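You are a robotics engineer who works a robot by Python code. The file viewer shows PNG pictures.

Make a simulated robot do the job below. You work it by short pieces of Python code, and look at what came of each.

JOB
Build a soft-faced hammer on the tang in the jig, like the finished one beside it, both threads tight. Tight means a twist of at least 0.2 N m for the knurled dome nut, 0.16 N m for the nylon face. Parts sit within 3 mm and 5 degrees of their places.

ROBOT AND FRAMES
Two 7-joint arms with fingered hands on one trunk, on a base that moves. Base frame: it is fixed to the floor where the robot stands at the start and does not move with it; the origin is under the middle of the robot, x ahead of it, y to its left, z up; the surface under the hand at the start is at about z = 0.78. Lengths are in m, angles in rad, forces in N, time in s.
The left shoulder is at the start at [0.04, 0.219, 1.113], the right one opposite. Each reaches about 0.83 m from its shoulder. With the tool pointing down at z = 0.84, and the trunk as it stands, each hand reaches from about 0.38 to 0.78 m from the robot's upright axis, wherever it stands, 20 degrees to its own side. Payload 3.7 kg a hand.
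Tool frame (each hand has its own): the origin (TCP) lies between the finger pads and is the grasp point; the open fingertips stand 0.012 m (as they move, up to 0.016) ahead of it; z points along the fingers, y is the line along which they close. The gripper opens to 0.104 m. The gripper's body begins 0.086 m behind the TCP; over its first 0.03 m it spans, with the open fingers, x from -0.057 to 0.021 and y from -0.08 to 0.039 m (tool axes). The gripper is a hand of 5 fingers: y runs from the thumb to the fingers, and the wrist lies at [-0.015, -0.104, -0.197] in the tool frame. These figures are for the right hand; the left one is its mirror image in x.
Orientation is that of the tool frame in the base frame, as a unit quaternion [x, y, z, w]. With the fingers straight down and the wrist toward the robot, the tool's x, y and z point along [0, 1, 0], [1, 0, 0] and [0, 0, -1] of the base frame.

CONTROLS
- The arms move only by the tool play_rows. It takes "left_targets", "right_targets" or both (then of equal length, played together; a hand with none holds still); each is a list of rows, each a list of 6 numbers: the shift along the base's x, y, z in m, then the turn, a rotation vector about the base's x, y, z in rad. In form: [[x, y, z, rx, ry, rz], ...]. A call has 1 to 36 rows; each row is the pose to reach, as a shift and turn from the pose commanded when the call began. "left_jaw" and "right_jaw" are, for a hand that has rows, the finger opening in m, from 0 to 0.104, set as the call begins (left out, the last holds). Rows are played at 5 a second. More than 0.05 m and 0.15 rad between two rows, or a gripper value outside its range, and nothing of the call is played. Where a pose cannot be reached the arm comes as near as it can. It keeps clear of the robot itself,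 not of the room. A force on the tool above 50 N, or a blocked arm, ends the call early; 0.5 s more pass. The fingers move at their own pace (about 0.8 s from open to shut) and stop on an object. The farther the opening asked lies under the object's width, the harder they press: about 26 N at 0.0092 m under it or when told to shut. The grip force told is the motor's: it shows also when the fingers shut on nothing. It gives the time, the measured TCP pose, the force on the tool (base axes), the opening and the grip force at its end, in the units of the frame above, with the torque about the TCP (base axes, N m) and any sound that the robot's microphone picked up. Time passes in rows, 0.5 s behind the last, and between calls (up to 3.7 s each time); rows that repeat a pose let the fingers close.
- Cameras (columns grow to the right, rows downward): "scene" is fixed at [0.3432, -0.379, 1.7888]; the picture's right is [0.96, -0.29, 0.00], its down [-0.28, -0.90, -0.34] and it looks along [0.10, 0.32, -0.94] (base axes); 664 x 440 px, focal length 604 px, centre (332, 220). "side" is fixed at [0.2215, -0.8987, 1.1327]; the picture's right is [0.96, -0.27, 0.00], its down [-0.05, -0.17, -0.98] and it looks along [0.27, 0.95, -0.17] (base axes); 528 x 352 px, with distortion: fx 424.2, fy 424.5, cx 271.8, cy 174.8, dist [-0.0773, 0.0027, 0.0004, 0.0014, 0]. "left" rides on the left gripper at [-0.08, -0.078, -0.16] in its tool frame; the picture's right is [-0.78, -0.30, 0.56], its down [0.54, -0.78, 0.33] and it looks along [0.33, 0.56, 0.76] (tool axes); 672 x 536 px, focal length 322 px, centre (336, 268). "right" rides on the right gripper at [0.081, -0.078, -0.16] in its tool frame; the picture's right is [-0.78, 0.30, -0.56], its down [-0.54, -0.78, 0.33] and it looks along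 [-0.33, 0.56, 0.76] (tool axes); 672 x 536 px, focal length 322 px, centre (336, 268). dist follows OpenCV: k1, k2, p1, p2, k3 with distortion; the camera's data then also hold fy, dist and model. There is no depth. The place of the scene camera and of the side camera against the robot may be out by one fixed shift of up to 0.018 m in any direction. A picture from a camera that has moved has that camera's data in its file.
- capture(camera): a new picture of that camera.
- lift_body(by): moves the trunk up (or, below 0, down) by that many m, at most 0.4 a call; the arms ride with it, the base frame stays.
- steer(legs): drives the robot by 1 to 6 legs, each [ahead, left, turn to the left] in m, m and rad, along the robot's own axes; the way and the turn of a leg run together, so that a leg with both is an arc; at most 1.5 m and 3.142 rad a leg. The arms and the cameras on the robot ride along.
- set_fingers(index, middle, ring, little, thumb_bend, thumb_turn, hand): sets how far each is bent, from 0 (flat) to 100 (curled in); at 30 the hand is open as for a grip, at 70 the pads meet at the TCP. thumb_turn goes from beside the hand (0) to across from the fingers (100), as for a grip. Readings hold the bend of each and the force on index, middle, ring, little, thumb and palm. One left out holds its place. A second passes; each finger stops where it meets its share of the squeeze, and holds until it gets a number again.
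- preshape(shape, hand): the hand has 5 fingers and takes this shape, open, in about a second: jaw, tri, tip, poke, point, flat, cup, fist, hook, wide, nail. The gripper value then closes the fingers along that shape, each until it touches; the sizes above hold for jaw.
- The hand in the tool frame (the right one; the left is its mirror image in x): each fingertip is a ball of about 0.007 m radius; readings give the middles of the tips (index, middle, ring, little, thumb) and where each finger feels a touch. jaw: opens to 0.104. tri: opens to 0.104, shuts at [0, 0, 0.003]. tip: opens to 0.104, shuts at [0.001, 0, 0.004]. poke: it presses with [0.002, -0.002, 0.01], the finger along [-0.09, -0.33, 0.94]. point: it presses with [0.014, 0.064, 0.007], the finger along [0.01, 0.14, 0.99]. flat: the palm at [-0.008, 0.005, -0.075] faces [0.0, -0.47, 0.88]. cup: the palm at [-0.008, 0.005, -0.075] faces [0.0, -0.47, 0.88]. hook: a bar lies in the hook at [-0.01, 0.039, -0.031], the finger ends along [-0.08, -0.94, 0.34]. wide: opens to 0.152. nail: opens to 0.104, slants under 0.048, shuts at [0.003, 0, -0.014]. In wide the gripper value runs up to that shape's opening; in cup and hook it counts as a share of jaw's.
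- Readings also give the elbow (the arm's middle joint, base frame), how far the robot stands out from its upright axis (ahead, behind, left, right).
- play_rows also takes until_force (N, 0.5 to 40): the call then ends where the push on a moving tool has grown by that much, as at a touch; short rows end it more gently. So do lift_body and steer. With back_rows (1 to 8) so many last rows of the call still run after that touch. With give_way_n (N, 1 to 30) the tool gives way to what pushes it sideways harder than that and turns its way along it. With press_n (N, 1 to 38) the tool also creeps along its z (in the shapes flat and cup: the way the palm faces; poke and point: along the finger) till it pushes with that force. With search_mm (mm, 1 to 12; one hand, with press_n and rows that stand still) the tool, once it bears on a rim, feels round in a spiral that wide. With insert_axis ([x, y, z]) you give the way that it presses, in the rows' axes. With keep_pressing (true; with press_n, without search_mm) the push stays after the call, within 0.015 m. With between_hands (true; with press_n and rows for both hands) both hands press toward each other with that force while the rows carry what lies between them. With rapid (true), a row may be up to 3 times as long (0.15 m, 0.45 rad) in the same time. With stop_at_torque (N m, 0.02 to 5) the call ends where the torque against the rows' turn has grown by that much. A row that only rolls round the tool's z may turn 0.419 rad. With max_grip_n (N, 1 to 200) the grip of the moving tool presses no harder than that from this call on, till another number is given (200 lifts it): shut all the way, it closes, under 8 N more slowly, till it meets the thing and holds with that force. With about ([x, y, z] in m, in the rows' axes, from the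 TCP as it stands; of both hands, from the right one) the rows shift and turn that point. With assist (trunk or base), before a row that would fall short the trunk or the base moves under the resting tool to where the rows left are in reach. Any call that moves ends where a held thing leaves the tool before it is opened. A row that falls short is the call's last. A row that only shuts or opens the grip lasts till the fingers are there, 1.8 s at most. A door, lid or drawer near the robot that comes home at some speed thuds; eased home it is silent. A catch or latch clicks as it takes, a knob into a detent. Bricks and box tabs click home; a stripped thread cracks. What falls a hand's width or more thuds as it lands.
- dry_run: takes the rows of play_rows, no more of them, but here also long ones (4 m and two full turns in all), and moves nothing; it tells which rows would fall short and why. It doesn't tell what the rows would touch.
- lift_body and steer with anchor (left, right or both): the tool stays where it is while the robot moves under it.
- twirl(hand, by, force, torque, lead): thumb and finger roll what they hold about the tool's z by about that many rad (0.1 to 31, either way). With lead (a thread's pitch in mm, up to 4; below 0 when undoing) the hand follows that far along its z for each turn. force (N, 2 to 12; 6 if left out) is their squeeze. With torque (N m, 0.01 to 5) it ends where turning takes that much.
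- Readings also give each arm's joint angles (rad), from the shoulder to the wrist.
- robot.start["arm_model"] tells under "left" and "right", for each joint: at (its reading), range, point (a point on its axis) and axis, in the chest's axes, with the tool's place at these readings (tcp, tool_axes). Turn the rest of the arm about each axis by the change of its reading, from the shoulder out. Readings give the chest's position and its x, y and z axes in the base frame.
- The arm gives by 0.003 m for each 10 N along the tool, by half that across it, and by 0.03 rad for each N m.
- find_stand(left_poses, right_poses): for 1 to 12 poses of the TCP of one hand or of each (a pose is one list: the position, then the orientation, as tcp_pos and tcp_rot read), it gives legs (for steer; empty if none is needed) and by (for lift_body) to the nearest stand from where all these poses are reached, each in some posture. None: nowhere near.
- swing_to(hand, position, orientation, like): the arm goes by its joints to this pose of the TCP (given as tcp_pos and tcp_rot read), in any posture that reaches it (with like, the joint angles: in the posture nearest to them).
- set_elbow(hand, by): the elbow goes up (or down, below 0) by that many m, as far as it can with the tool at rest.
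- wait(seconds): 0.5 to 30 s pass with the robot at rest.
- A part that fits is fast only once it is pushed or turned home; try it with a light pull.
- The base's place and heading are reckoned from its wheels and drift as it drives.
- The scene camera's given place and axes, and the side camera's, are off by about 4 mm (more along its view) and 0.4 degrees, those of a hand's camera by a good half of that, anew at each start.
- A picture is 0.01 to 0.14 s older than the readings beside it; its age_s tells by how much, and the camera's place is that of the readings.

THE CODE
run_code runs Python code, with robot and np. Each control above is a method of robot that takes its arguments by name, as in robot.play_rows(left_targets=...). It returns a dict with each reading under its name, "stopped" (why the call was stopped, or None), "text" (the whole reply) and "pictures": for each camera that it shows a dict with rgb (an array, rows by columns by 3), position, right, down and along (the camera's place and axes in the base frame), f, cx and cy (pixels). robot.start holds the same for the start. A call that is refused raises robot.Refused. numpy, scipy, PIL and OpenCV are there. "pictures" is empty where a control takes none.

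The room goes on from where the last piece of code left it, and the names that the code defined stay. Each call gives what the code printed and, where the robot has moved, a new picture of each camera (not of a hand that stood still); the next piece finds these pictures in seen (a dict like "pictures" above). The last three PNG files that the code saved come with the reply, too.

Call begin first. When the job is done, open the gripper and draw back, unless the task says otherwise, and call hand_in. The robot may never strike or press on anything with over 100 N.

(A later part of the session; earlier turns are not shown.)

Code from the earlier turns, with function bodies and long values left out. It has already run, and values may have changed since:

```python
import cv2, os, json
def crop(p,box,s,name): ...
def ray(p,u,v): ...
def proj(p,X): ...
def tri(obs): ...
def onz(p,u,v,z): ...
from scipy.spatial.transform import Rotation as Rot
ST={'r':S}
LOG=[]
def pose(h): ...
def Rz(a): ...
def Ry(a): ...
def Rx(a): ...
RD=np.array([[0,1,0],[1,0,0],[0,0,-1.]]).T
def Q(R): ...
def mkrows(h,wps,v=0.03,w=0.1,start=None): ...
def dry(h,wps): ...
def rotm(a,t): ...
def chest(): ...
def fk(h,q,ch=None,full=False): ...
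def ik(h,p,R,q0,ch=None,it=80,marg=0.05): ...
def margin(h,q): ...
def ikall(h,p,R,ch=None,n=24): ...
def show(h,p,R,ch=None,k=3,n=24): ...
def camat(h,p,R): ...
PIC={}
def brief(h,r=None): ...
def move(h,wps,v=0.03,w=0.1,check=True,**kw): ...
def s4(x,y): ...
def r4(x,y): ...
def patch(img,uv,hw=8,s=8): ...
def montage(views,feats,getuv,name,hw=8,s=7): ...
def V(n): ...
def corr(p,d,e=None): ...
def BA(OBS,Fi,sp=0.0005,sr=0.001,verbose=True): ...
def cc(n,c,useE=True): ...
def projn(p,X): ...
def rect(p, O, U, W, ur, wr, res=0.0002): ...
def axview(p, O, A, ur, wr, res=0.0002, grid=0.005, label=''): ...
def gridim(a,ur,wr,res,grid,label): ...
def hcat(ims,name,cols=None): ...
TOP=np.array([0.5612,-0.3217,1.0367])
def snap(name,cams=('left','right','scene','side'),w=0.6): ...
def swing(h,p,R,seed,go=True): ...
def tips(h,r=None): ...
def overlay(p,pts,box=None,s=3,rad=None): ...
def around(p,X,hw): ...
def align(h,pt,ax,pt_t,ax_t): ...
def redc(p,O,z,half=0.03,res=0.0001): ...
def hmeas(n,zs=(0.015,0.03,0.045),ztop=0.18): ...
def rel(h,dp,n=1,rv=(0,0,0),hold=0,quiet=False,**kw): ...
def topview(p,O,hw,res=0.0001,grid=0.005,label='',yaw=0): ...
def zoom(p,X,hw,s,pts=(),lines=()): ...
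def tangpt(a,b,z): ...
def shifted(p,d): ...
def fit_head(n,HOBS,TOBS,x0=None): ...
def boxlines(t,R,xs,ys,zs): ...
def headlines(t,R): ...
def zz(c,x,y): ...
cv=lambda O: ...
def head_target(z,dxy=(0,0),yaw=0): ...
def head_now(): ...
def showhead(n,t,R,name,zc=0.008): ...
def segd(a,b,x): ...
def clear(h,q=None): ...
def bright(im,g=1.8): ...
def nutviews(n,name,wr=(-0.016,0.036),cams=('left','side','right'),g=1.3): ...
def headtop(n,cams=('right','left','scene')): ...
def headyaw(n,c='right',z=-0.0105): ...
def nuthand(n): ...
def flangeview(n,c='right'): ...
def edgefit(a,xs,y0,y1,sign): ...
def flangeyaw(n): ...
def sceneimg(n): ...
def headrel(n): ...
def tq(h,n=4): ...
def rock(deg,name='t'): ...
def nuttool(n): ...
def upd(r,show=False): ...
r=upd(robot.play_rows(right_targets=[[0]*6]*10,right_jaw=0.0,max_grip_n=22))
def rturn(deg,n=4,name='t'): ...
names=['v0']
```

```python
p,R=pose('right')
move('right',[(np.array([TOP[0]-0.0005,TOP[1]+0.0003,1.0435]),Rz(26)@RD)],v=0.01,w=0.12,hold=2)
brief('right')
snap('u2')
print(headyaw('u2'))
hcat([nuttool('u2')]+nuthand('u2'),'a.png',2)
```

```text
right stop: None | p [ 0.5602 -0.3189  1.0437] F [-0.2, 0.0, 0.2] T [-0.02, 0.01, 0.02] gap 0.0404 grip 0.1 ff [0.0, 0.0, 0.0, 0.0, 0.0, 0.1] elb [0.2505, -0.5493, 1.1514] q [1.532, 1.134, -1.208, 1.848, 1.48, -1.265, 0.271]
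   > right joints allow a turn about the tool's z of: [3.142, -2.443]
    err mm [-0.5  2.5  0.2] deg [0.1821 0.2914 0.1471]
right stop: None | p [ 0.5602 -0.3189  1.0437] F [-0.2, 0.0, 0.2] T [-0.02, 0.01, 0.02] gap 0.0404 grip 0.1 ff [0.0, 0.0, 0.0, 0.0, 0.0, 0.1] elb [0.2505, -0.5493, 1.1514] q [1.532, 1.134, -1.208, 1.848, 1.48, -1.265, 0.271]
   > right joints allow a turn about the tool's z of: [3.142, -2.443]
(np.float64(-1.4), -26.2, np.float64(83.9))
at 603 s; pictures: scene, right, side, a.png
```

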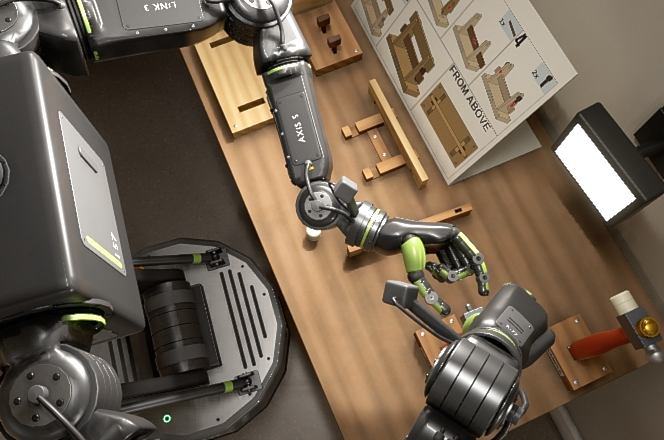

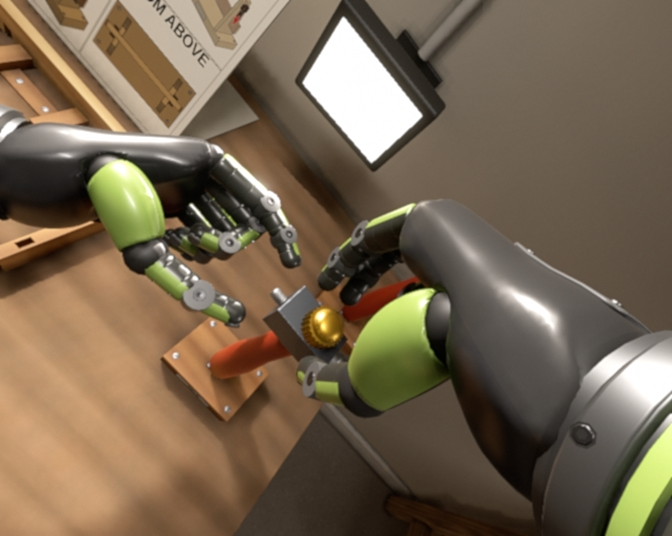

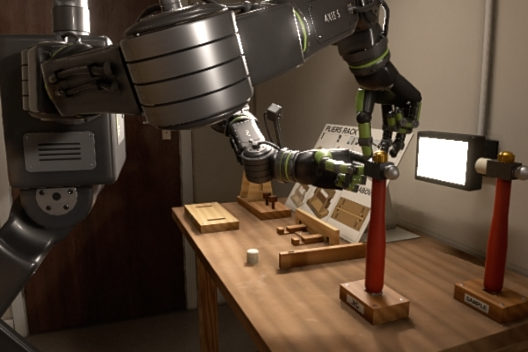

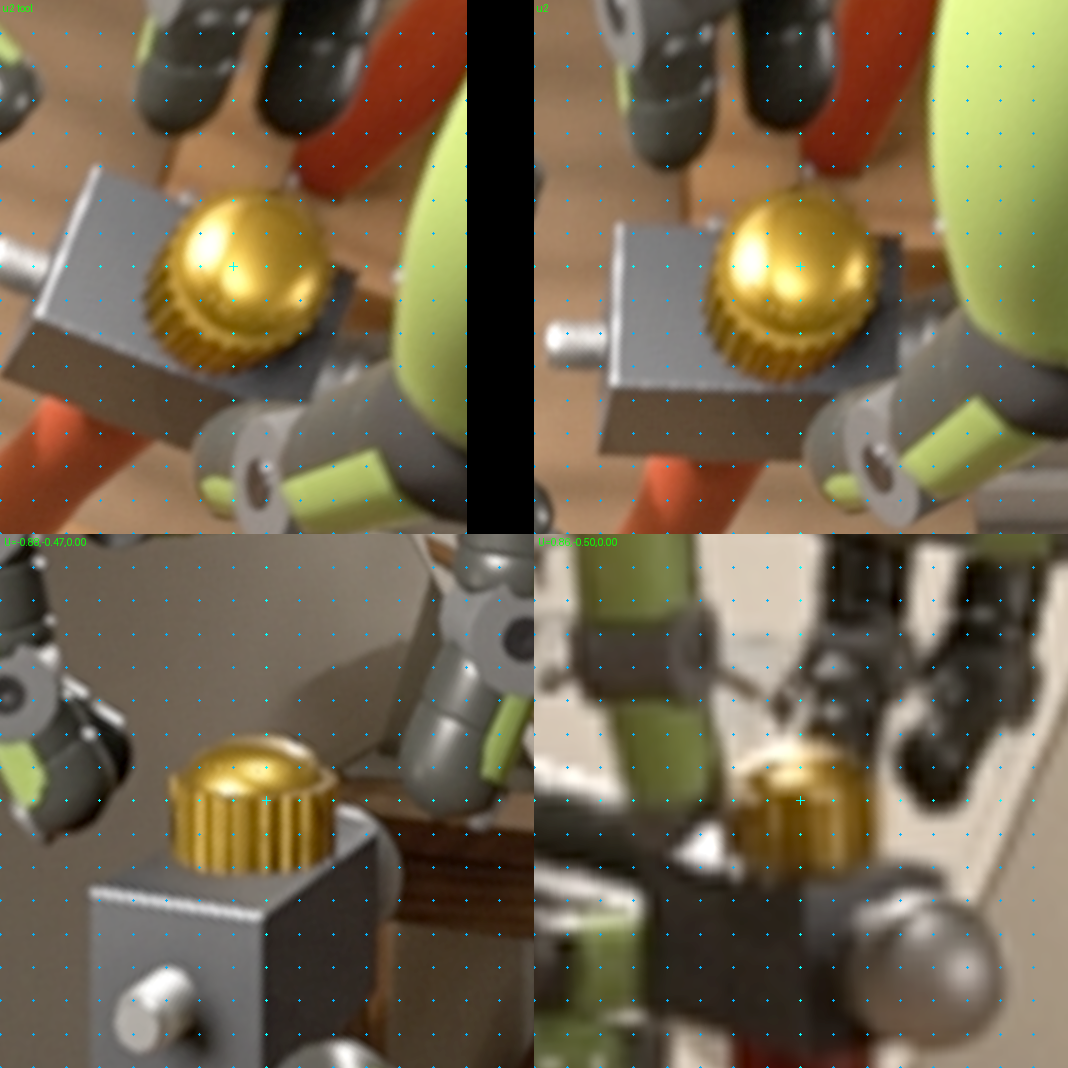

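```python
rel('right',[0,0,-0.0045],2,hold=2,until_force=2)
rel('right',[0,0,0],1,hold=6,right_jaw=0.0,max_grip_n=22)
print(ST['r']['right_fingertips'],ST['r'].get('right_touch'))
rturn(0,3,'u3')
hcat([nuttool('u3')]+nuthand('u3'),'a.png',2)
```

```text
right stop: None | p [ 0.5593 -0.3194  1.0384] F [0.4, 0.0, -0.2] T [0.0, 0.01, 0.01] gap 0.0404 grip 0.0 ff [0.1, 0.0, 0.0, 0.1, 0.0, 0.0] elb [0.249, -0.5485, 1.1493] q [1.518, 1.143, -1.211, 1.861, 1.473, -1.253, 0.276]
   > right joints allow a turn about the tool's z of: [3.142, -2.793]
right stop: None | p [ 0.5596 -0.3193  1.0389] F [2.3, 1.7, 0.5] T [0.11, -0.13, -0.1] gap 0.0165 grip 22.7 ff [11.2, 9.4, 0.1, 0.1, 18.4, 0.0] elb [0.249, -0.5485, 1.1493] q [1.518, 1.145, -1.211, 1.862, 1.471, -1.248, 0.279]
   > right joints allow a turn about the tool's z of: [3.142, -2.793]
[[0.0081, 0.0158, 0.0036], [-0.0095, 0.0133, 0.0044], [-0.0255, -0.0075, -0.0636], [-0.0373, -0.0056, -0.0702], [0.0008, -0.0195, 0.0028]] [[0.0114, 0.0164, 0.0123], [-0.0072, 0.0084, 0.0062], None, None, [-0.0008, -0.0142, 0.0032]]
0 yaw 25.7 T [ 0.07  -0.133 -0.13 ] F [1.1 0.7 1.2] ff [11.2, 10.3, 0.0, 0.0, 19.1, 0.1] gap 0.0165 head 0.6 -24.6 touch [[0.0123, 0.0161], [-0.0065, 0.0096], [-0.0009, -0.0144]]
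at 608 s; pictures: scene, right, side, a.png
```

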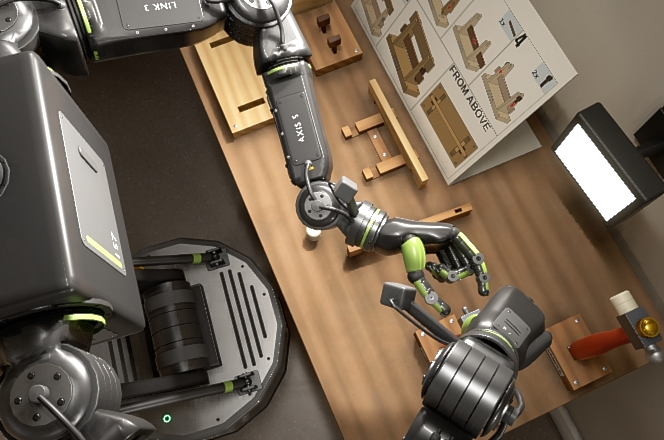

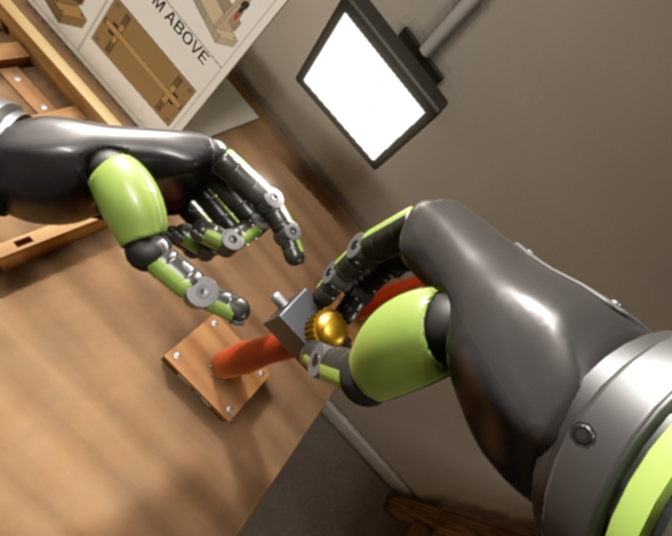

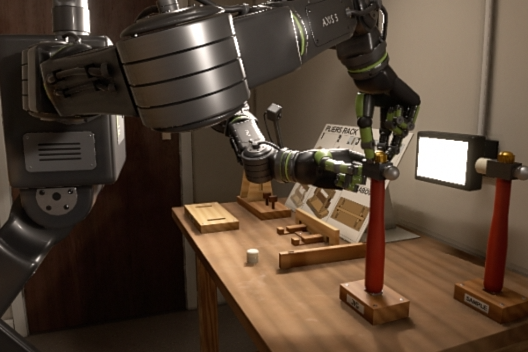

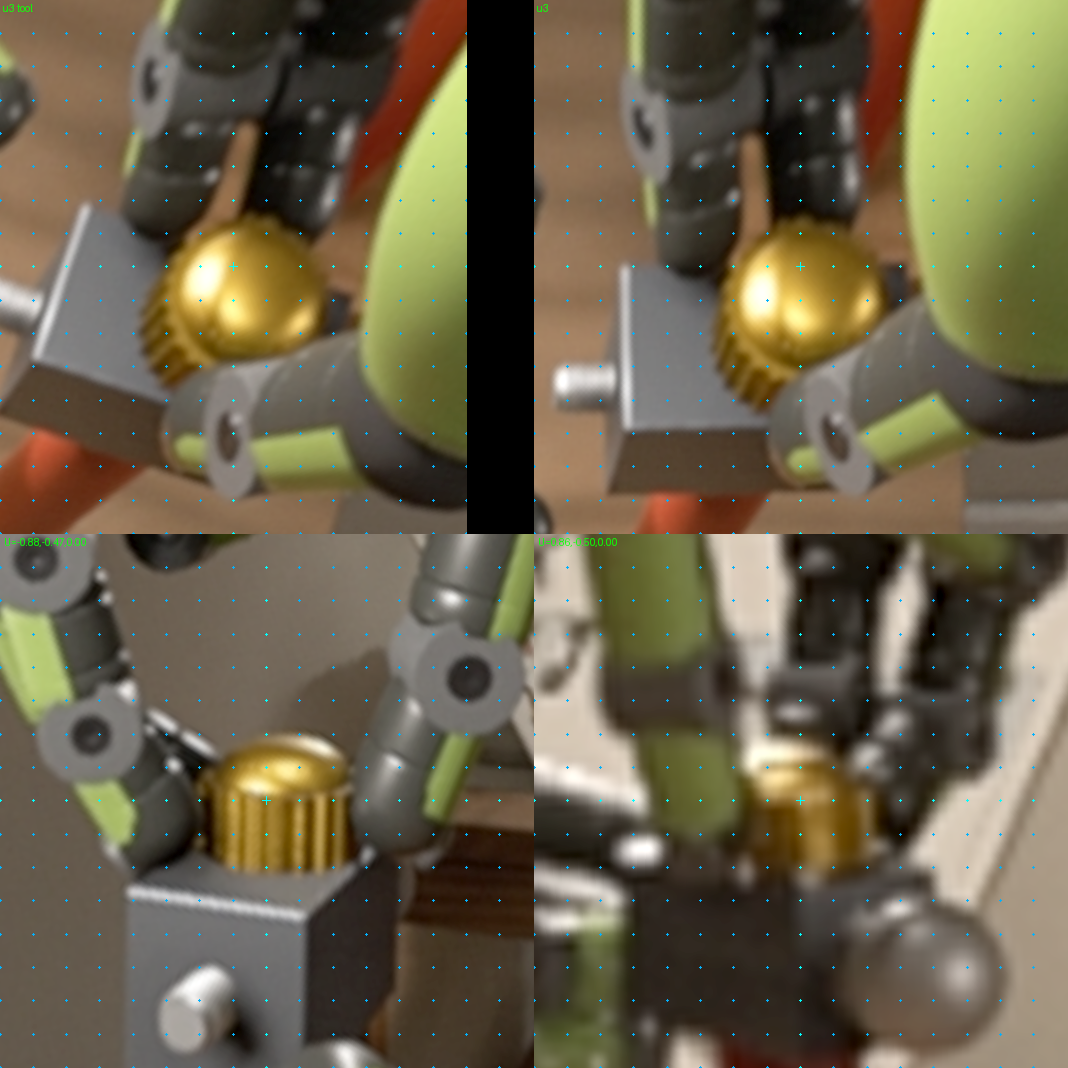

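```python
rel('right',[0,0,0.0005],1,hold=4,right_jaw=0.040)
rel('right',[0.0005,0,0.0015],1,hold=2)
snap('u4'); print(headyaw('u4'))
rel('right',[0,0,0],1,hold=6,right_jaw=0.0,max_grip_n=12)
print(ST['r']['right_fingertips'],ST['r'].get('right_touch'))
rturn(0,3,'u5')
hcat([nuttool('u4'),nuthand('u4')[1],nuttool('u5'),nuthand('u5')[1]],'a.png',2)
```

```text
right stop: None | p [ 0.5587 -0.3208  1.0386] F [-0.1, -0.3, -0.1] T [0.03, 0.04, 0.04] gap 0.0399 grip 0.1 ff [0.0, 0.0, 0.0, 0.1, 0.1, 0.0] elb [0.249, -0.5485, 1.1493] q [1.52, 1.143, -1.211, 1.859, 1.475, -1.255, 0.274]
   > right joints allow a turn about the tool's z of: [3.142, -2.793]
right stop: None | p [ 0.5593 -0.3221  1.0409] F [0.0, -0.9, -0.2] T [-0.05, 0.04, 0.01] gap 0.0399 grip 0.2 ff [0.0, 0.0, 0.0, 0.0, 0.0, 0.0] elb [0.2492, -0.5468, 1.1471] q [1.522, 1.14, -1.21, 1.854, 1.477, -1.257, 0.272]
   > right joints allow a turn about the tool's z of: [3.142, -2.793]
(np.float64(0.9), -26.2, np.float64(91.1))
right stop: None | p [ 0.5594 -0.322   1.0406] F [0.8, -0.2, -0.2] T [-0.04, -0.03, 0.03] gap 0.019 grip 8.4 ff [3.2, 3.7, 0.0, 0.0, 7.0, 0.1] elb [0.2492, -0.5468, 1.1471] q [1.522, 1.14, -1.21, 1.855, 1.477, -1.257, 0.272]
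   > right joints allow a turn about the tool's z of: [3.142, -2.793]
[[0.009, 0.0162, 0.0041], [-0.0086, 0.0152, 0.0035], [-0.0251, -0.0054, -0.0654], [-0.037, -0.0055, -0.0701], [-0.0003, -0.0172, 0.0032]] [[0.0052, 0.0124, 0.004], [-0.0068, 0.0113, 0.0038], None, None, [0.0015, -0.0117, 0.003]]
0 yaw 26.1 T [ 0.007 -0.01   0.02 ] F [ 0.4 -0.  -0. ] ff [3.3, 3.6, 0.1, 0.0, 7.0, 0.0] gap 0.019 head -0.4 -26.1 touch [[0.0047, 0.0131], [-0.0071, 0.011], [0.001, -0.012]]
at 616 s; pictures: scene, side, a.png
```

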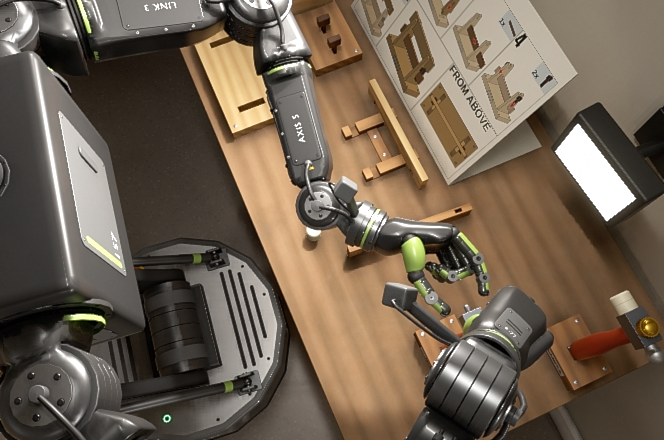

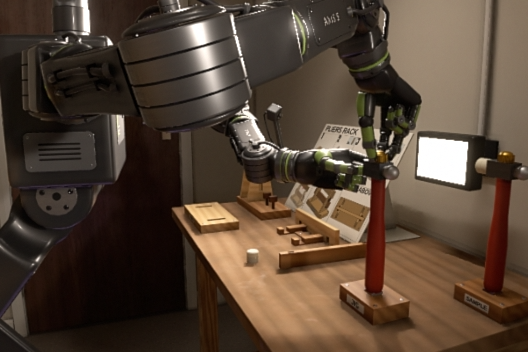

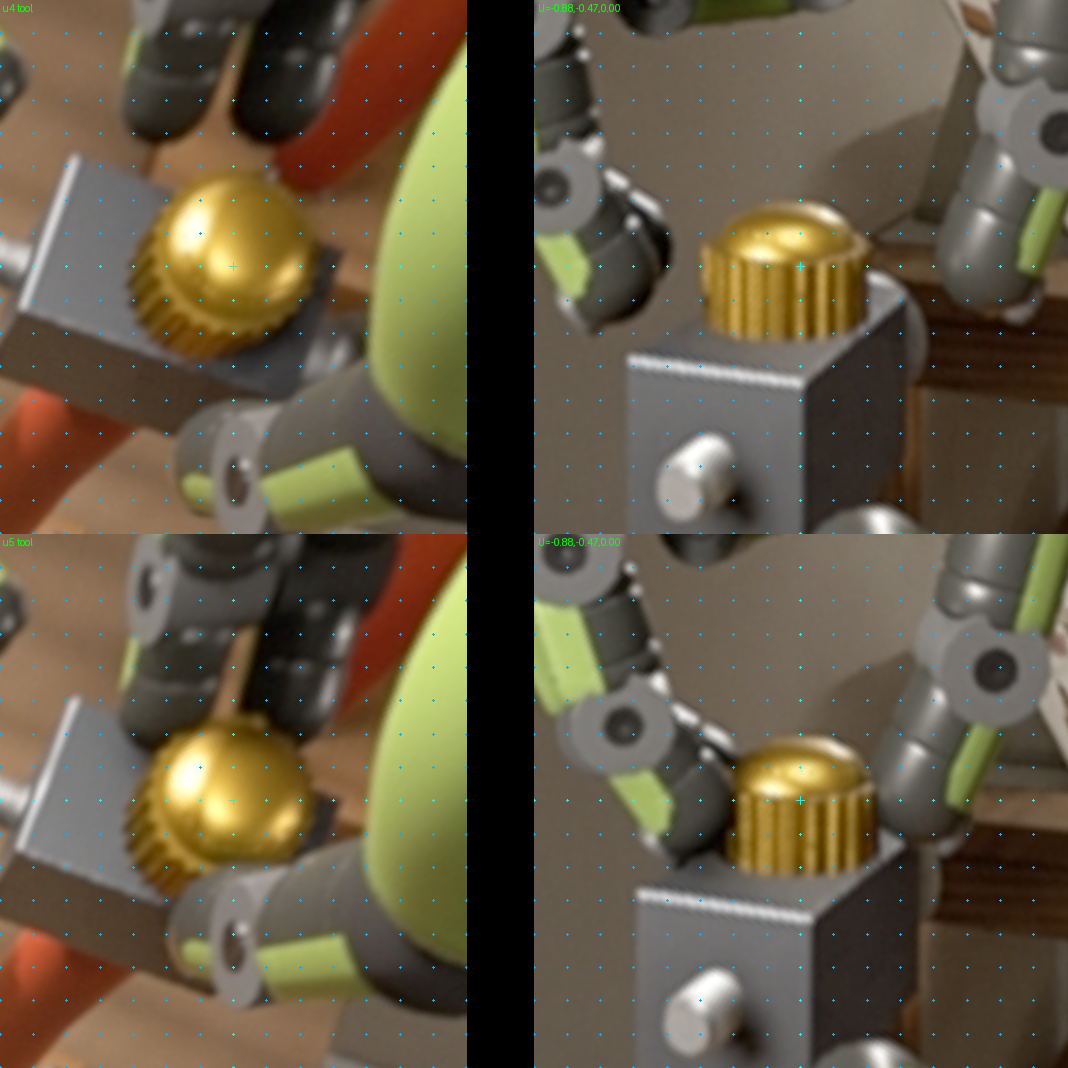

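```python
rel('right',[0,0,0],1,hold=5,right_jaw=0.0,max_grip_n=26)
print(ST['r']['right_fingertips'])
rturn(0,3,'v0')
for k in range(1,6):
    T,h,F=rturn(-4,3,'v%d'%k)
    ff=ST['r']['right_finger forces']
    if T>0.27 or h<-4.2 or np.linalg.norm(F[:2])>3 or min(ff[:2])<4: break
print(ST['r']['right_fingertips'])
hcat([nuttool('v0'),nuthand('v0')[1],nuttool('v%d'%k),nuthand('v%d'%k)[1]],'a.png',2)
```

```text
right stop: None | p [ 0.5589 -0.322   1.0408] F [0.4, 0.7, 0.6] T [-0.01, -0.05, 0.02] gap 0.0167 grip 18.4 ff [8.6, 8.4, 0.0, 0.0, 16.1, 0.1] elb [0.2492, -0.5468, 1.1471] q [1.522, 1.141, -1.21, 1.855, 1.477, -1.258, 0.274]
   > right joints allow a turn about the tool's z of: [3.142, -2.793]
[[0.009, 0.0155, 0.0044], [-0.0077, 0.0148, 0.004], [-0.025, -0.0037, -0.0663], [-0.037, -0.0048, -0.071], [-0.0003, -0.0172, 0.0032]]
0 yaw 26.0 T [0.01  0.    0.013] F [ 0.3 -0.  -0.2] ff [8.6, 8.3, 0.1, 0.1, 16.0, 0.0] gap 0.0167 head -1.3 -26.8 touch [[0.0058, 0.0116], [-0.007, 0.0107], [0.0013, -0.0123]]
-4 yaw 22.2 T [0.    0.    0.067] F [ 0.1 -0.2 -1.1] ff [13.2, 11.2, 0.1, 0.1, 23.8, 0.0] gap 0.0141 head -2.6 -27.1 touch [[0.0077, 0.0107], [-0.0062, 0.0112], [0.002, -0.0109]]
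-4 yaw 18.6 T [ 0.017 -0.013  0.12 ] F [ 0.7 -0.2 -0.9] ff [15.3, 11.4, 0.1, 0.1, 24.6, 0.1] gap 0.014 head -3.4 -27.1 touch [[0.0069, 0.0111], [-0.0065, 0.0104], [0.0014, -0.0113]]
-4 yaw 14.1 T [ 0.027 -0.037  0.123] F [1.  0.1 0.1] ff [14.4, 10.7, 0.1, 0.0, 22.2, 0.0] gap 0.0139 head -3.6 -27.2 touch [[0.0077, 0.0107], [-0.0045, 0.0112], [0.0022, -0.012]]
-4 yaw 10.4 T [-0.007 -0.043  0.067] F [ 0.9 -0.  -0.3] ff [13.6, 12.5, 0.0, 0.0, 23.4, 0.0] gap 0.014 head -3.3 -26.7 touch [[0.0077, 0.0097], [-0.0047, 0.0113], [0.0014, -0.0117]]
-4 yaw 6.2 T [ 0.02  -0.063  0.08 ] F [ 0.6  0.3 -0.2] ff [13.3, 13.5, 0.0, 0.0, 24.1, 0.0] gap 0.014 head -3.4 -25.2 touch [[0.0078, 0.0093], [-0.0054, 0.0117], [-0.0002, -0.0123]]
[[0.0092, 0.014, 0.004], [-0.0086, 0.0148, 0.0042], [-0.025, -0.0037, -0.0663], [-0.037, -0.0048, -0.071], [-0.0002, -0.0162, 0.003]]
at 630 s; pictures: scene, right, side, a.png
```

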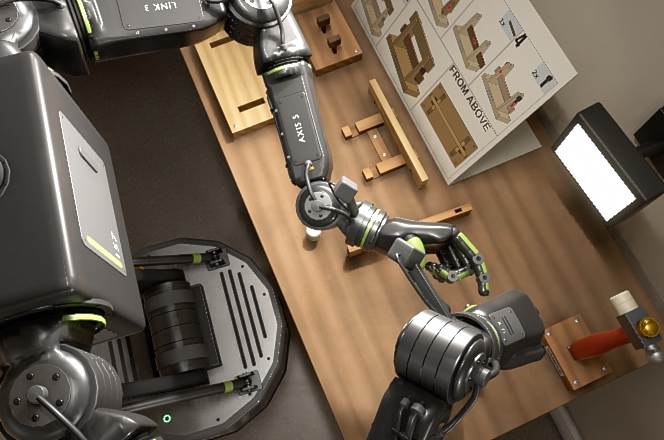

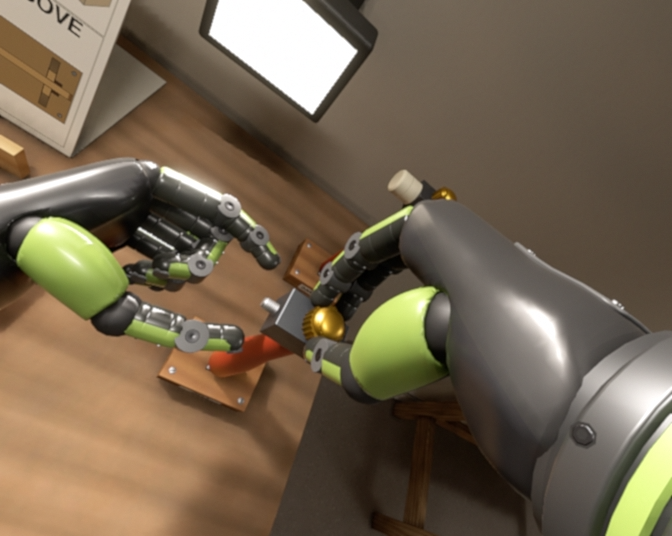

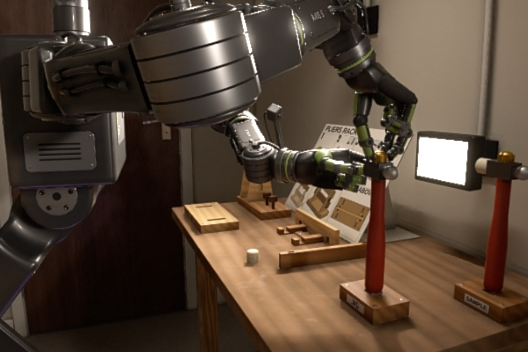

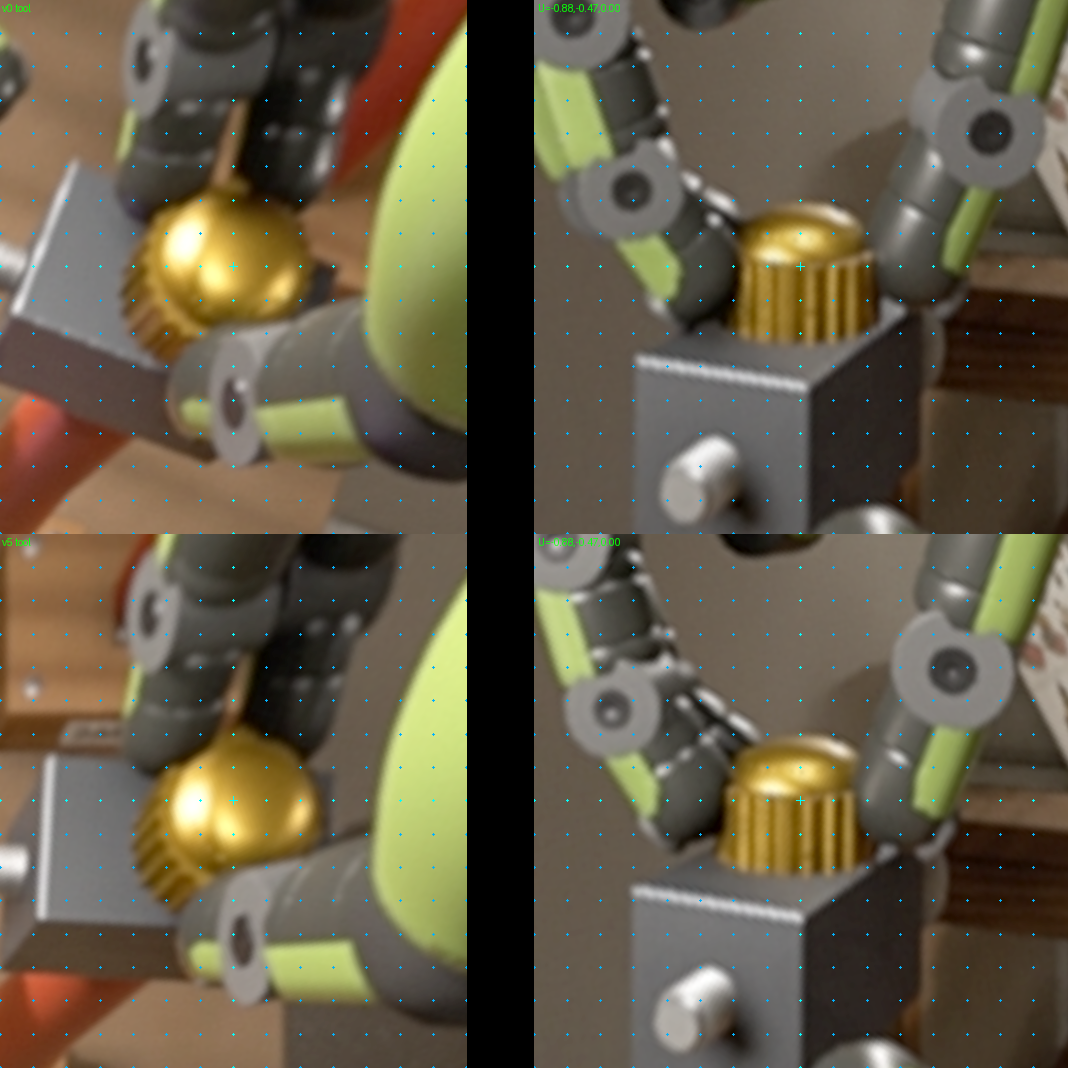

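```python
import re
for t in LOG[-26:]:
    c=re.search(r'clock: ([\d.]+)',t).group(1); T=re.search(r'right_ft_torque: (.*)',t).group(1); q=eval(re.search(r'right_tcp_rot: (.*)',t).group(1)); R=Rot.from_quat(q).as_matrix()
    print(c,T,'%.1f'%np.degrees(np.arctan2(R[1,1],R[0,1])),re.search(r'right_finger forces: (.*)',t).group(1))
ims=[bright(axview(cc('v%d'%k,'left'),TOP,[0,0,1],(-0.03,0.02),(-0.02,0.002),0.00007,grid=0.01),1.3) for k in range(6)]
hcat(ims,'a.png',1)
```

```text
615.0 [-0.01, 0.0, 0.02] 26.1 [3.2, 3.7, 0.0, 0.1, 7.0, 0.1]
615.5 [-0.01, -0.02, 0.0] 26.1 [3.3, 3.6, 0.1, 0.0, 7.0, 0.0]
617.4 [-0.01, -0.05, 0.02] 26.0 [8.6, 8.4, 0.0, 0.0, 16.1, 0.1]
617.9 [0.03, -0.01, 0.02] 26.1 [8.6, 8.2, 0.0, 0.0, 16.0, 0.0]
618.4 [-0.01, 0.01, 0.01] 26.1 [8.6, 8.3, 0.0, 0.1, 16.0, 0.0]
618.9 [0.01, 0.0, 0.01] 26.0 [8.6, 8.3, 0.1, 0.1, 16.0, 0.0]
619.7 [0.0, -0.03, 0.06] 22.2 [8.8, 9.0, 0.0, 0.0, 16.4, 0.1]
620.2 [0.02, 0.0, 0.06] 22.0 [10.7, 11.1, 0.0, 0.1, 21.0, 0.1]
620.7 [-0.02, 0.02, 0.03] 22.2 [11.4, 11.0, 0.0, 0.1, 21.6, 0.0]
621.2 [0.0, -0.02, 0.11] 22.2 [13.2, 11.2, 0.1, 0.1, 23.8, 0.0]
622.1 [-0.01, -0.07, 0.08] 18.4 [13.9, 11.8, 0.0, 0.0, 23.7, 0.0]
622.6 [-0.01, 0.0, 0.14] 18.6 [17.3, 13.3, 0.0, 0.0, 26.2, 0.0]
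623.1 [0.06, -0.02, 0.1] 18.6 [15.3, 11.3, 0.0, 0.1, 24.6, 0.0]
623.6 [0.0, -0.02, 0.12] 18.6 [15.3, 11.4, 0.1, 0.1, 24.6, 0.1]
624.5 [0.03, -0.04, 0.15] 14.2 [15.3, 10.9, 0.0, 0.1, 25.0, 0.1]
625.0 [0.03, -0.06, 0.17] 14.4 [15.5, 11.2, 0.1, 0.1, 24.9, 0.0]
625.5 [0.05, -0.03, 0.16] 14.4 [15.5, 11.2, 0.0, 0.0, 25.0, 0.0]
626.0 [0.0, -0.02, 0.04] 14.1 [14.4, 10.7, 0.1, 0.0, 22.2, 0.0]
626.6 [-0.02, -0.02, 0.11] 10.4 [13.5, 11.8, 0.0, 0.1, 23.0, 0.1]
627.1 [-0.02, -0.02, 0.1] 10.4 [13.6, 11.9, 0.1, 0.0, 23.1, 0.0]
627.6 [0.02, -0.04, 0.05] 10.4 [13.4, 12.4, 0.1, 0.0, 23.6, 0.0]
628.1 [-0.02, -0.07, 0.05] 10.4 [13.6, 12.5, 0.0, 0.0, 23.4, 0.0]
628.9 [-0.01, -0.1, 0.06] 6.1 [13.2, 13.7, 0.0, 0.0, 24.4, 0.1]
629.4 [0.0, -0.05, 0.05] 6.2 [13.3, 13.7, 0.0, 0.1, 24.3, 0.0]
629.9 [0.01, -0.06, 0.07] 6.2 [13.2, 13.8, 0.1, 0.1, 24.3, 0.0]
630.4 [0.05, -0.08, 0.12] 6.2 [13.3, 13.5, 0.0, 0.0, 24.1, 0.0]
at 630 s; pictures: a.png
```

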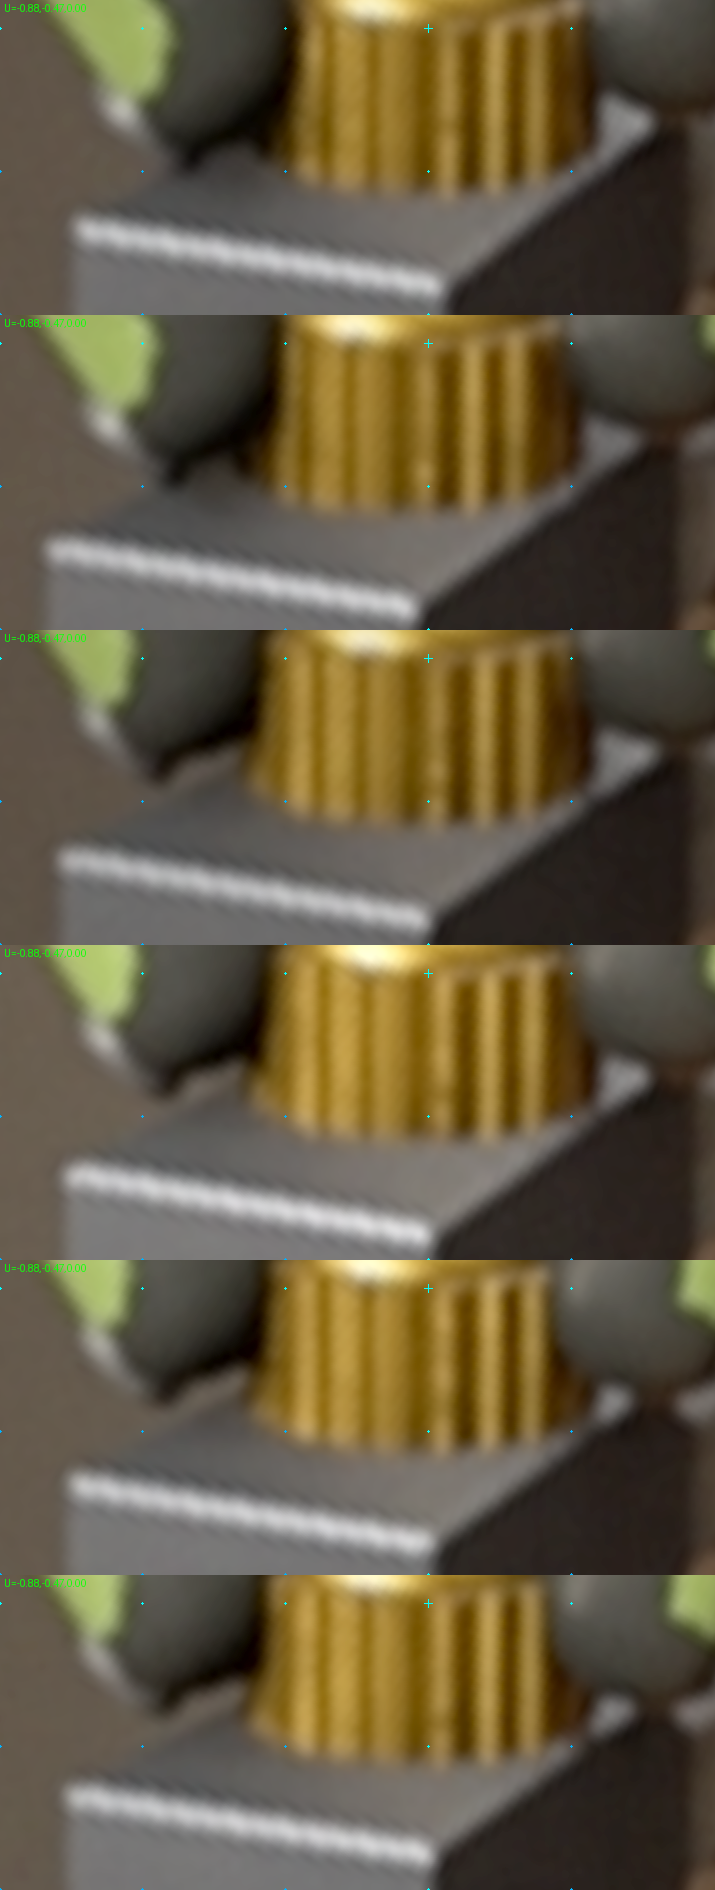

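```python
def yawof(h):
    R=pose(h)[1]; return np.degrees(np.arctan2(R[1,1],R[0,1]))
rturn(2,3,'w0')
r=rel('right',[0,0,0],10,rv=(0,0,np.radians(-8)),stop_at_torque=0.2)
print(yawof('right'))
rturn(0,3,'w1')
ims=[bright(axview(cc(n,'left'),TOP,[0,0,1],(-0.03,0.02),(-0.02,0.002),0.00007,grid=0.01),1.3) for n in ('v5','w0','w1')]
hcat(ims,'a.png',1)
```

```text
2 yaw 8.2 T [-0.023 -0.037  0.05 ] F [ 0.6 -0.1 -2.3] ff [14.0, 12.1, 0.0, 0.0, 23.6, 0.0] gap 0.014 head -3.3 -26.7 touch [[0.0082, 0.0101], [-0.0056, 0.0113], [0.0003, -0.012]]
right stop: None | p [ 0.5602 -0.3214  1.0406] F [0.6, 0.4, -0.4] T [-0.01, -0.05, 0.19] gap 0.0141 grip 25.5 ff [14.7, 10.8, 0.0, 0.0, 23.0, 0.1] elb [0.261, -0.5425, 1.1509] q [1.548, 1.094, -1.232, 1.969, 1.199, -1.438, 0.852]
   > right joints allow a turn about the tool's z of: [2.618, -3.142]
0.16276645282740565
0 yaw 0.1 T [-0.003 -0.033  0.177] F [ 0.7  0.5 -0.4] ff [17.2, 13.0, 0.0, 0.0, 23.5, 0.1] gap 0.0144 head -3.8 -26.6 touch [[0.0048, 0.0109], [-0.0065, 0.0096], [0.0006, -0.0118]]
at 636 s; pictures: scene, right, side, a.png
```

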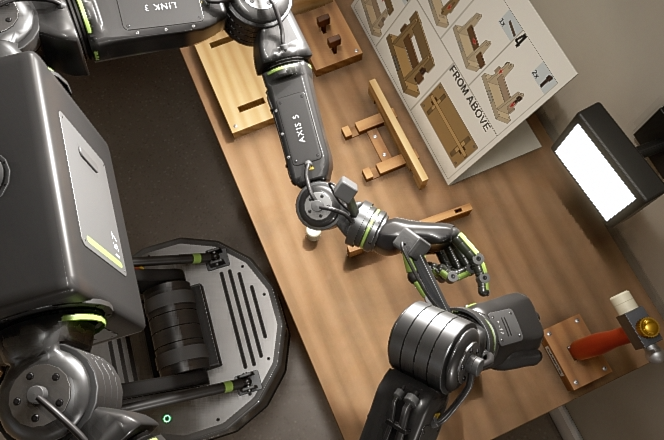

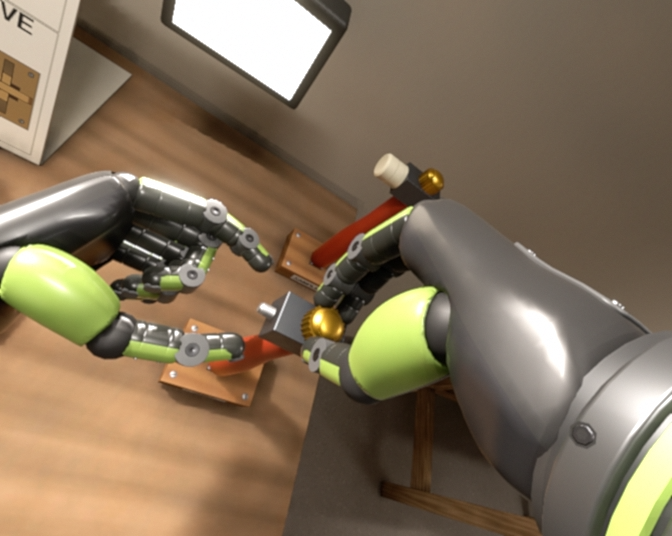

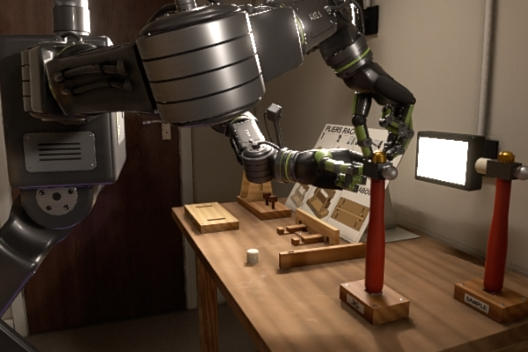

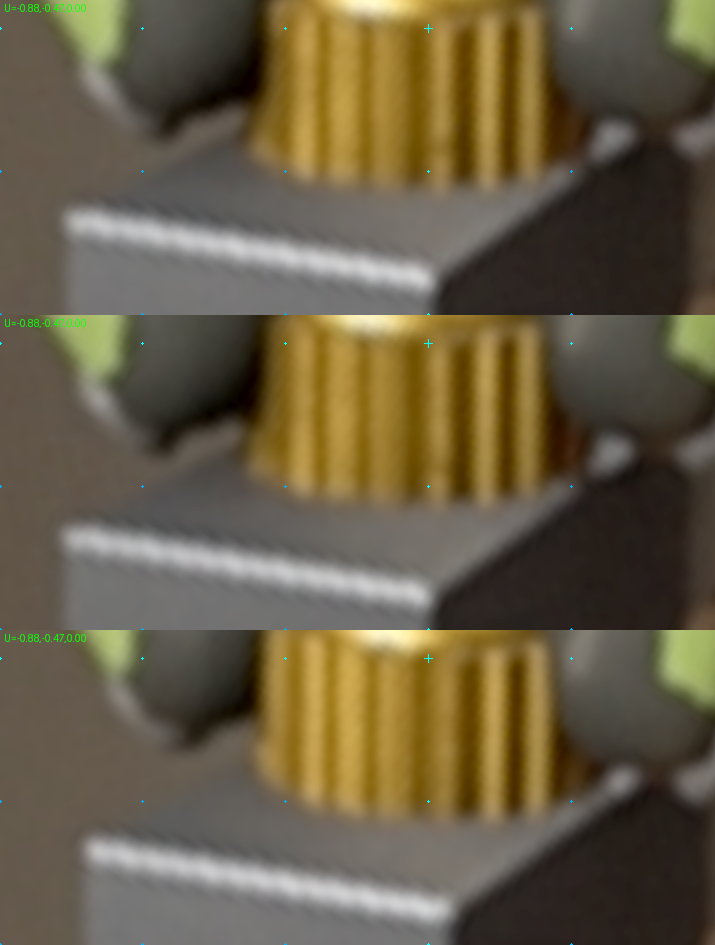

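```python
def ribs(n,c='left'):
    p=cc(n,c); A=np.array([0,0,1.]);U=np.cross(TOP-p['position'],A);U/=np.linalg.norm(U); res=0.00005
    a=rect(p,TOP,U,A,(-0.03,0.02),(-0.022,0.0),res).astype(float)
    # head corner: strongest bright->dark step in rows below the top edge
    g=a[-25:].mean((0,2)); d=np.convolve(g,np.r_[-np.ones(12),np.ones(12)],'same')[450:800]; xc=450+np.argmax(d)
    rr=a[int(0.004/res):int(0.009/res),:,0].mean(0); rr=rr-cv2.GaussianBlur(rr[None],(0,0),30)[0]
    xs=np.arange(xc-10,xc+130); ph=np.angle(np.sum(rr[xs]*np.hanning(len(xs))*np.exp(2j*np.pi*(xs-xc)/63.)))
    return xc,round(np.degrees(ph)/24,1)
for n in ['v0','v1','v2','v3','v4','v5','w0','w1']: print(n,ribs(n))
for k in range(2,7):
    rel('right',[0,0,0],3,rv=(0,0,np.radians(-3)),stop_at_torque=0.15,quiet=True)
    T,h,F=rturn(0,3,'w%d'%k); print('    ribs',ribs('w%d'%k))
    ff=ST['r']['right_finger forces']
    if T>0.27 or h<-4.6 or np.linalg.norm(F[:2])>3 or min(ff[:2])<4: break
ims=[bright(axview(cc('w%d'%j,'left'),TOP,[0,0,1],(-0.03,0.02),(-0.02,0.002),0.00007,grid=0.01),1.3) for j in range(1,k+1)]
hcat(ims,'a.png',1)
```

```text
v0 (np.int64(623), np.float64(1.3))
v1 (np.int64(581), np.float64(3.7))
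v2 (np.int64(596), np.float64(4.0))
v3 (np.int64(606), np.float64(3.5))
v4 (np.int64(606), np.float64(3.5))
v5 (np.int64(603), np.float64(3.6))
w0 (np.int64(601), np.float64(3.4))
w1 (np.int64(628), np.float64(-0.5))
0 yaw -2.6 T [-0.047 -0.067  0.1  ] F [ 0.8 -0.  -0.1] ff [16.5, 14.5, 0.0, 0.0, 24.0, 0.0] gap 0.0142 head -4.0 -25.7 touch [[0.0045, 0.0106], [-0.0055, 0.0096], [-0.0002, -0.0118]]
    ribs (np.int64(611), np.float64(-0.2))
0 yaw -5.6 T [-0.01 -0.05  0.11] F [ 0.7  0.2 -0.1] ff [16.7, 14.4, 0.1, 0.1, 24.7, 0.0] gap 0.014 head -3.8 -25.7 touch [[0.0051, 0.0098], [-0.0072, 0.0111], [-0.0006, -0.0114]]
    ribs (np.int64(600), np.float64(-0.2))
0 yaw -8.7 T [-0.003 -0.04   0.197] F [ 0.6  0.4 -0.1] ff [16.5, 13.2, 0.1, 0.0, 24.8, 0.0] gap 0.0142 head -4.0 -25.0 touch [[0.0052, 0.0105], [-0.0084, 0.011], [-0.0024, -0.012]]
    ribs (np.int64(626), np.float64(-0.4))
0 yaw -11.4 T [ 0.023 -0.03   0.263] F [ 1.   0.6 -0.5] ff [17.4, 12.8, 0.0, 0.0, 24.8, 0.0] gap 0.0141 head -4.3 -24.5 touch [[0.0051, 0.0106], [-0.0078, 0.0104], [-0.0016, -0.0118]]
    ribs (np.int64(625), np.float64(-0.3))
0 yaw -14.8 T [-0.02 -0.02  0.19] F [ 0.7  0.1 -0.8] ff [18.7, 14.5, 0.0, 0.0, 24.8, 0.1] gap 0.0144 head -4.6 -26.5 touch [[0.0053, 0.0117], [-0.0061, 0.0104], [0.0009, -0.0124]]
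    ribs (np.int64(579), np.float64(-5.6))
at 648 s; pictures: scene, right, side, a.png
```

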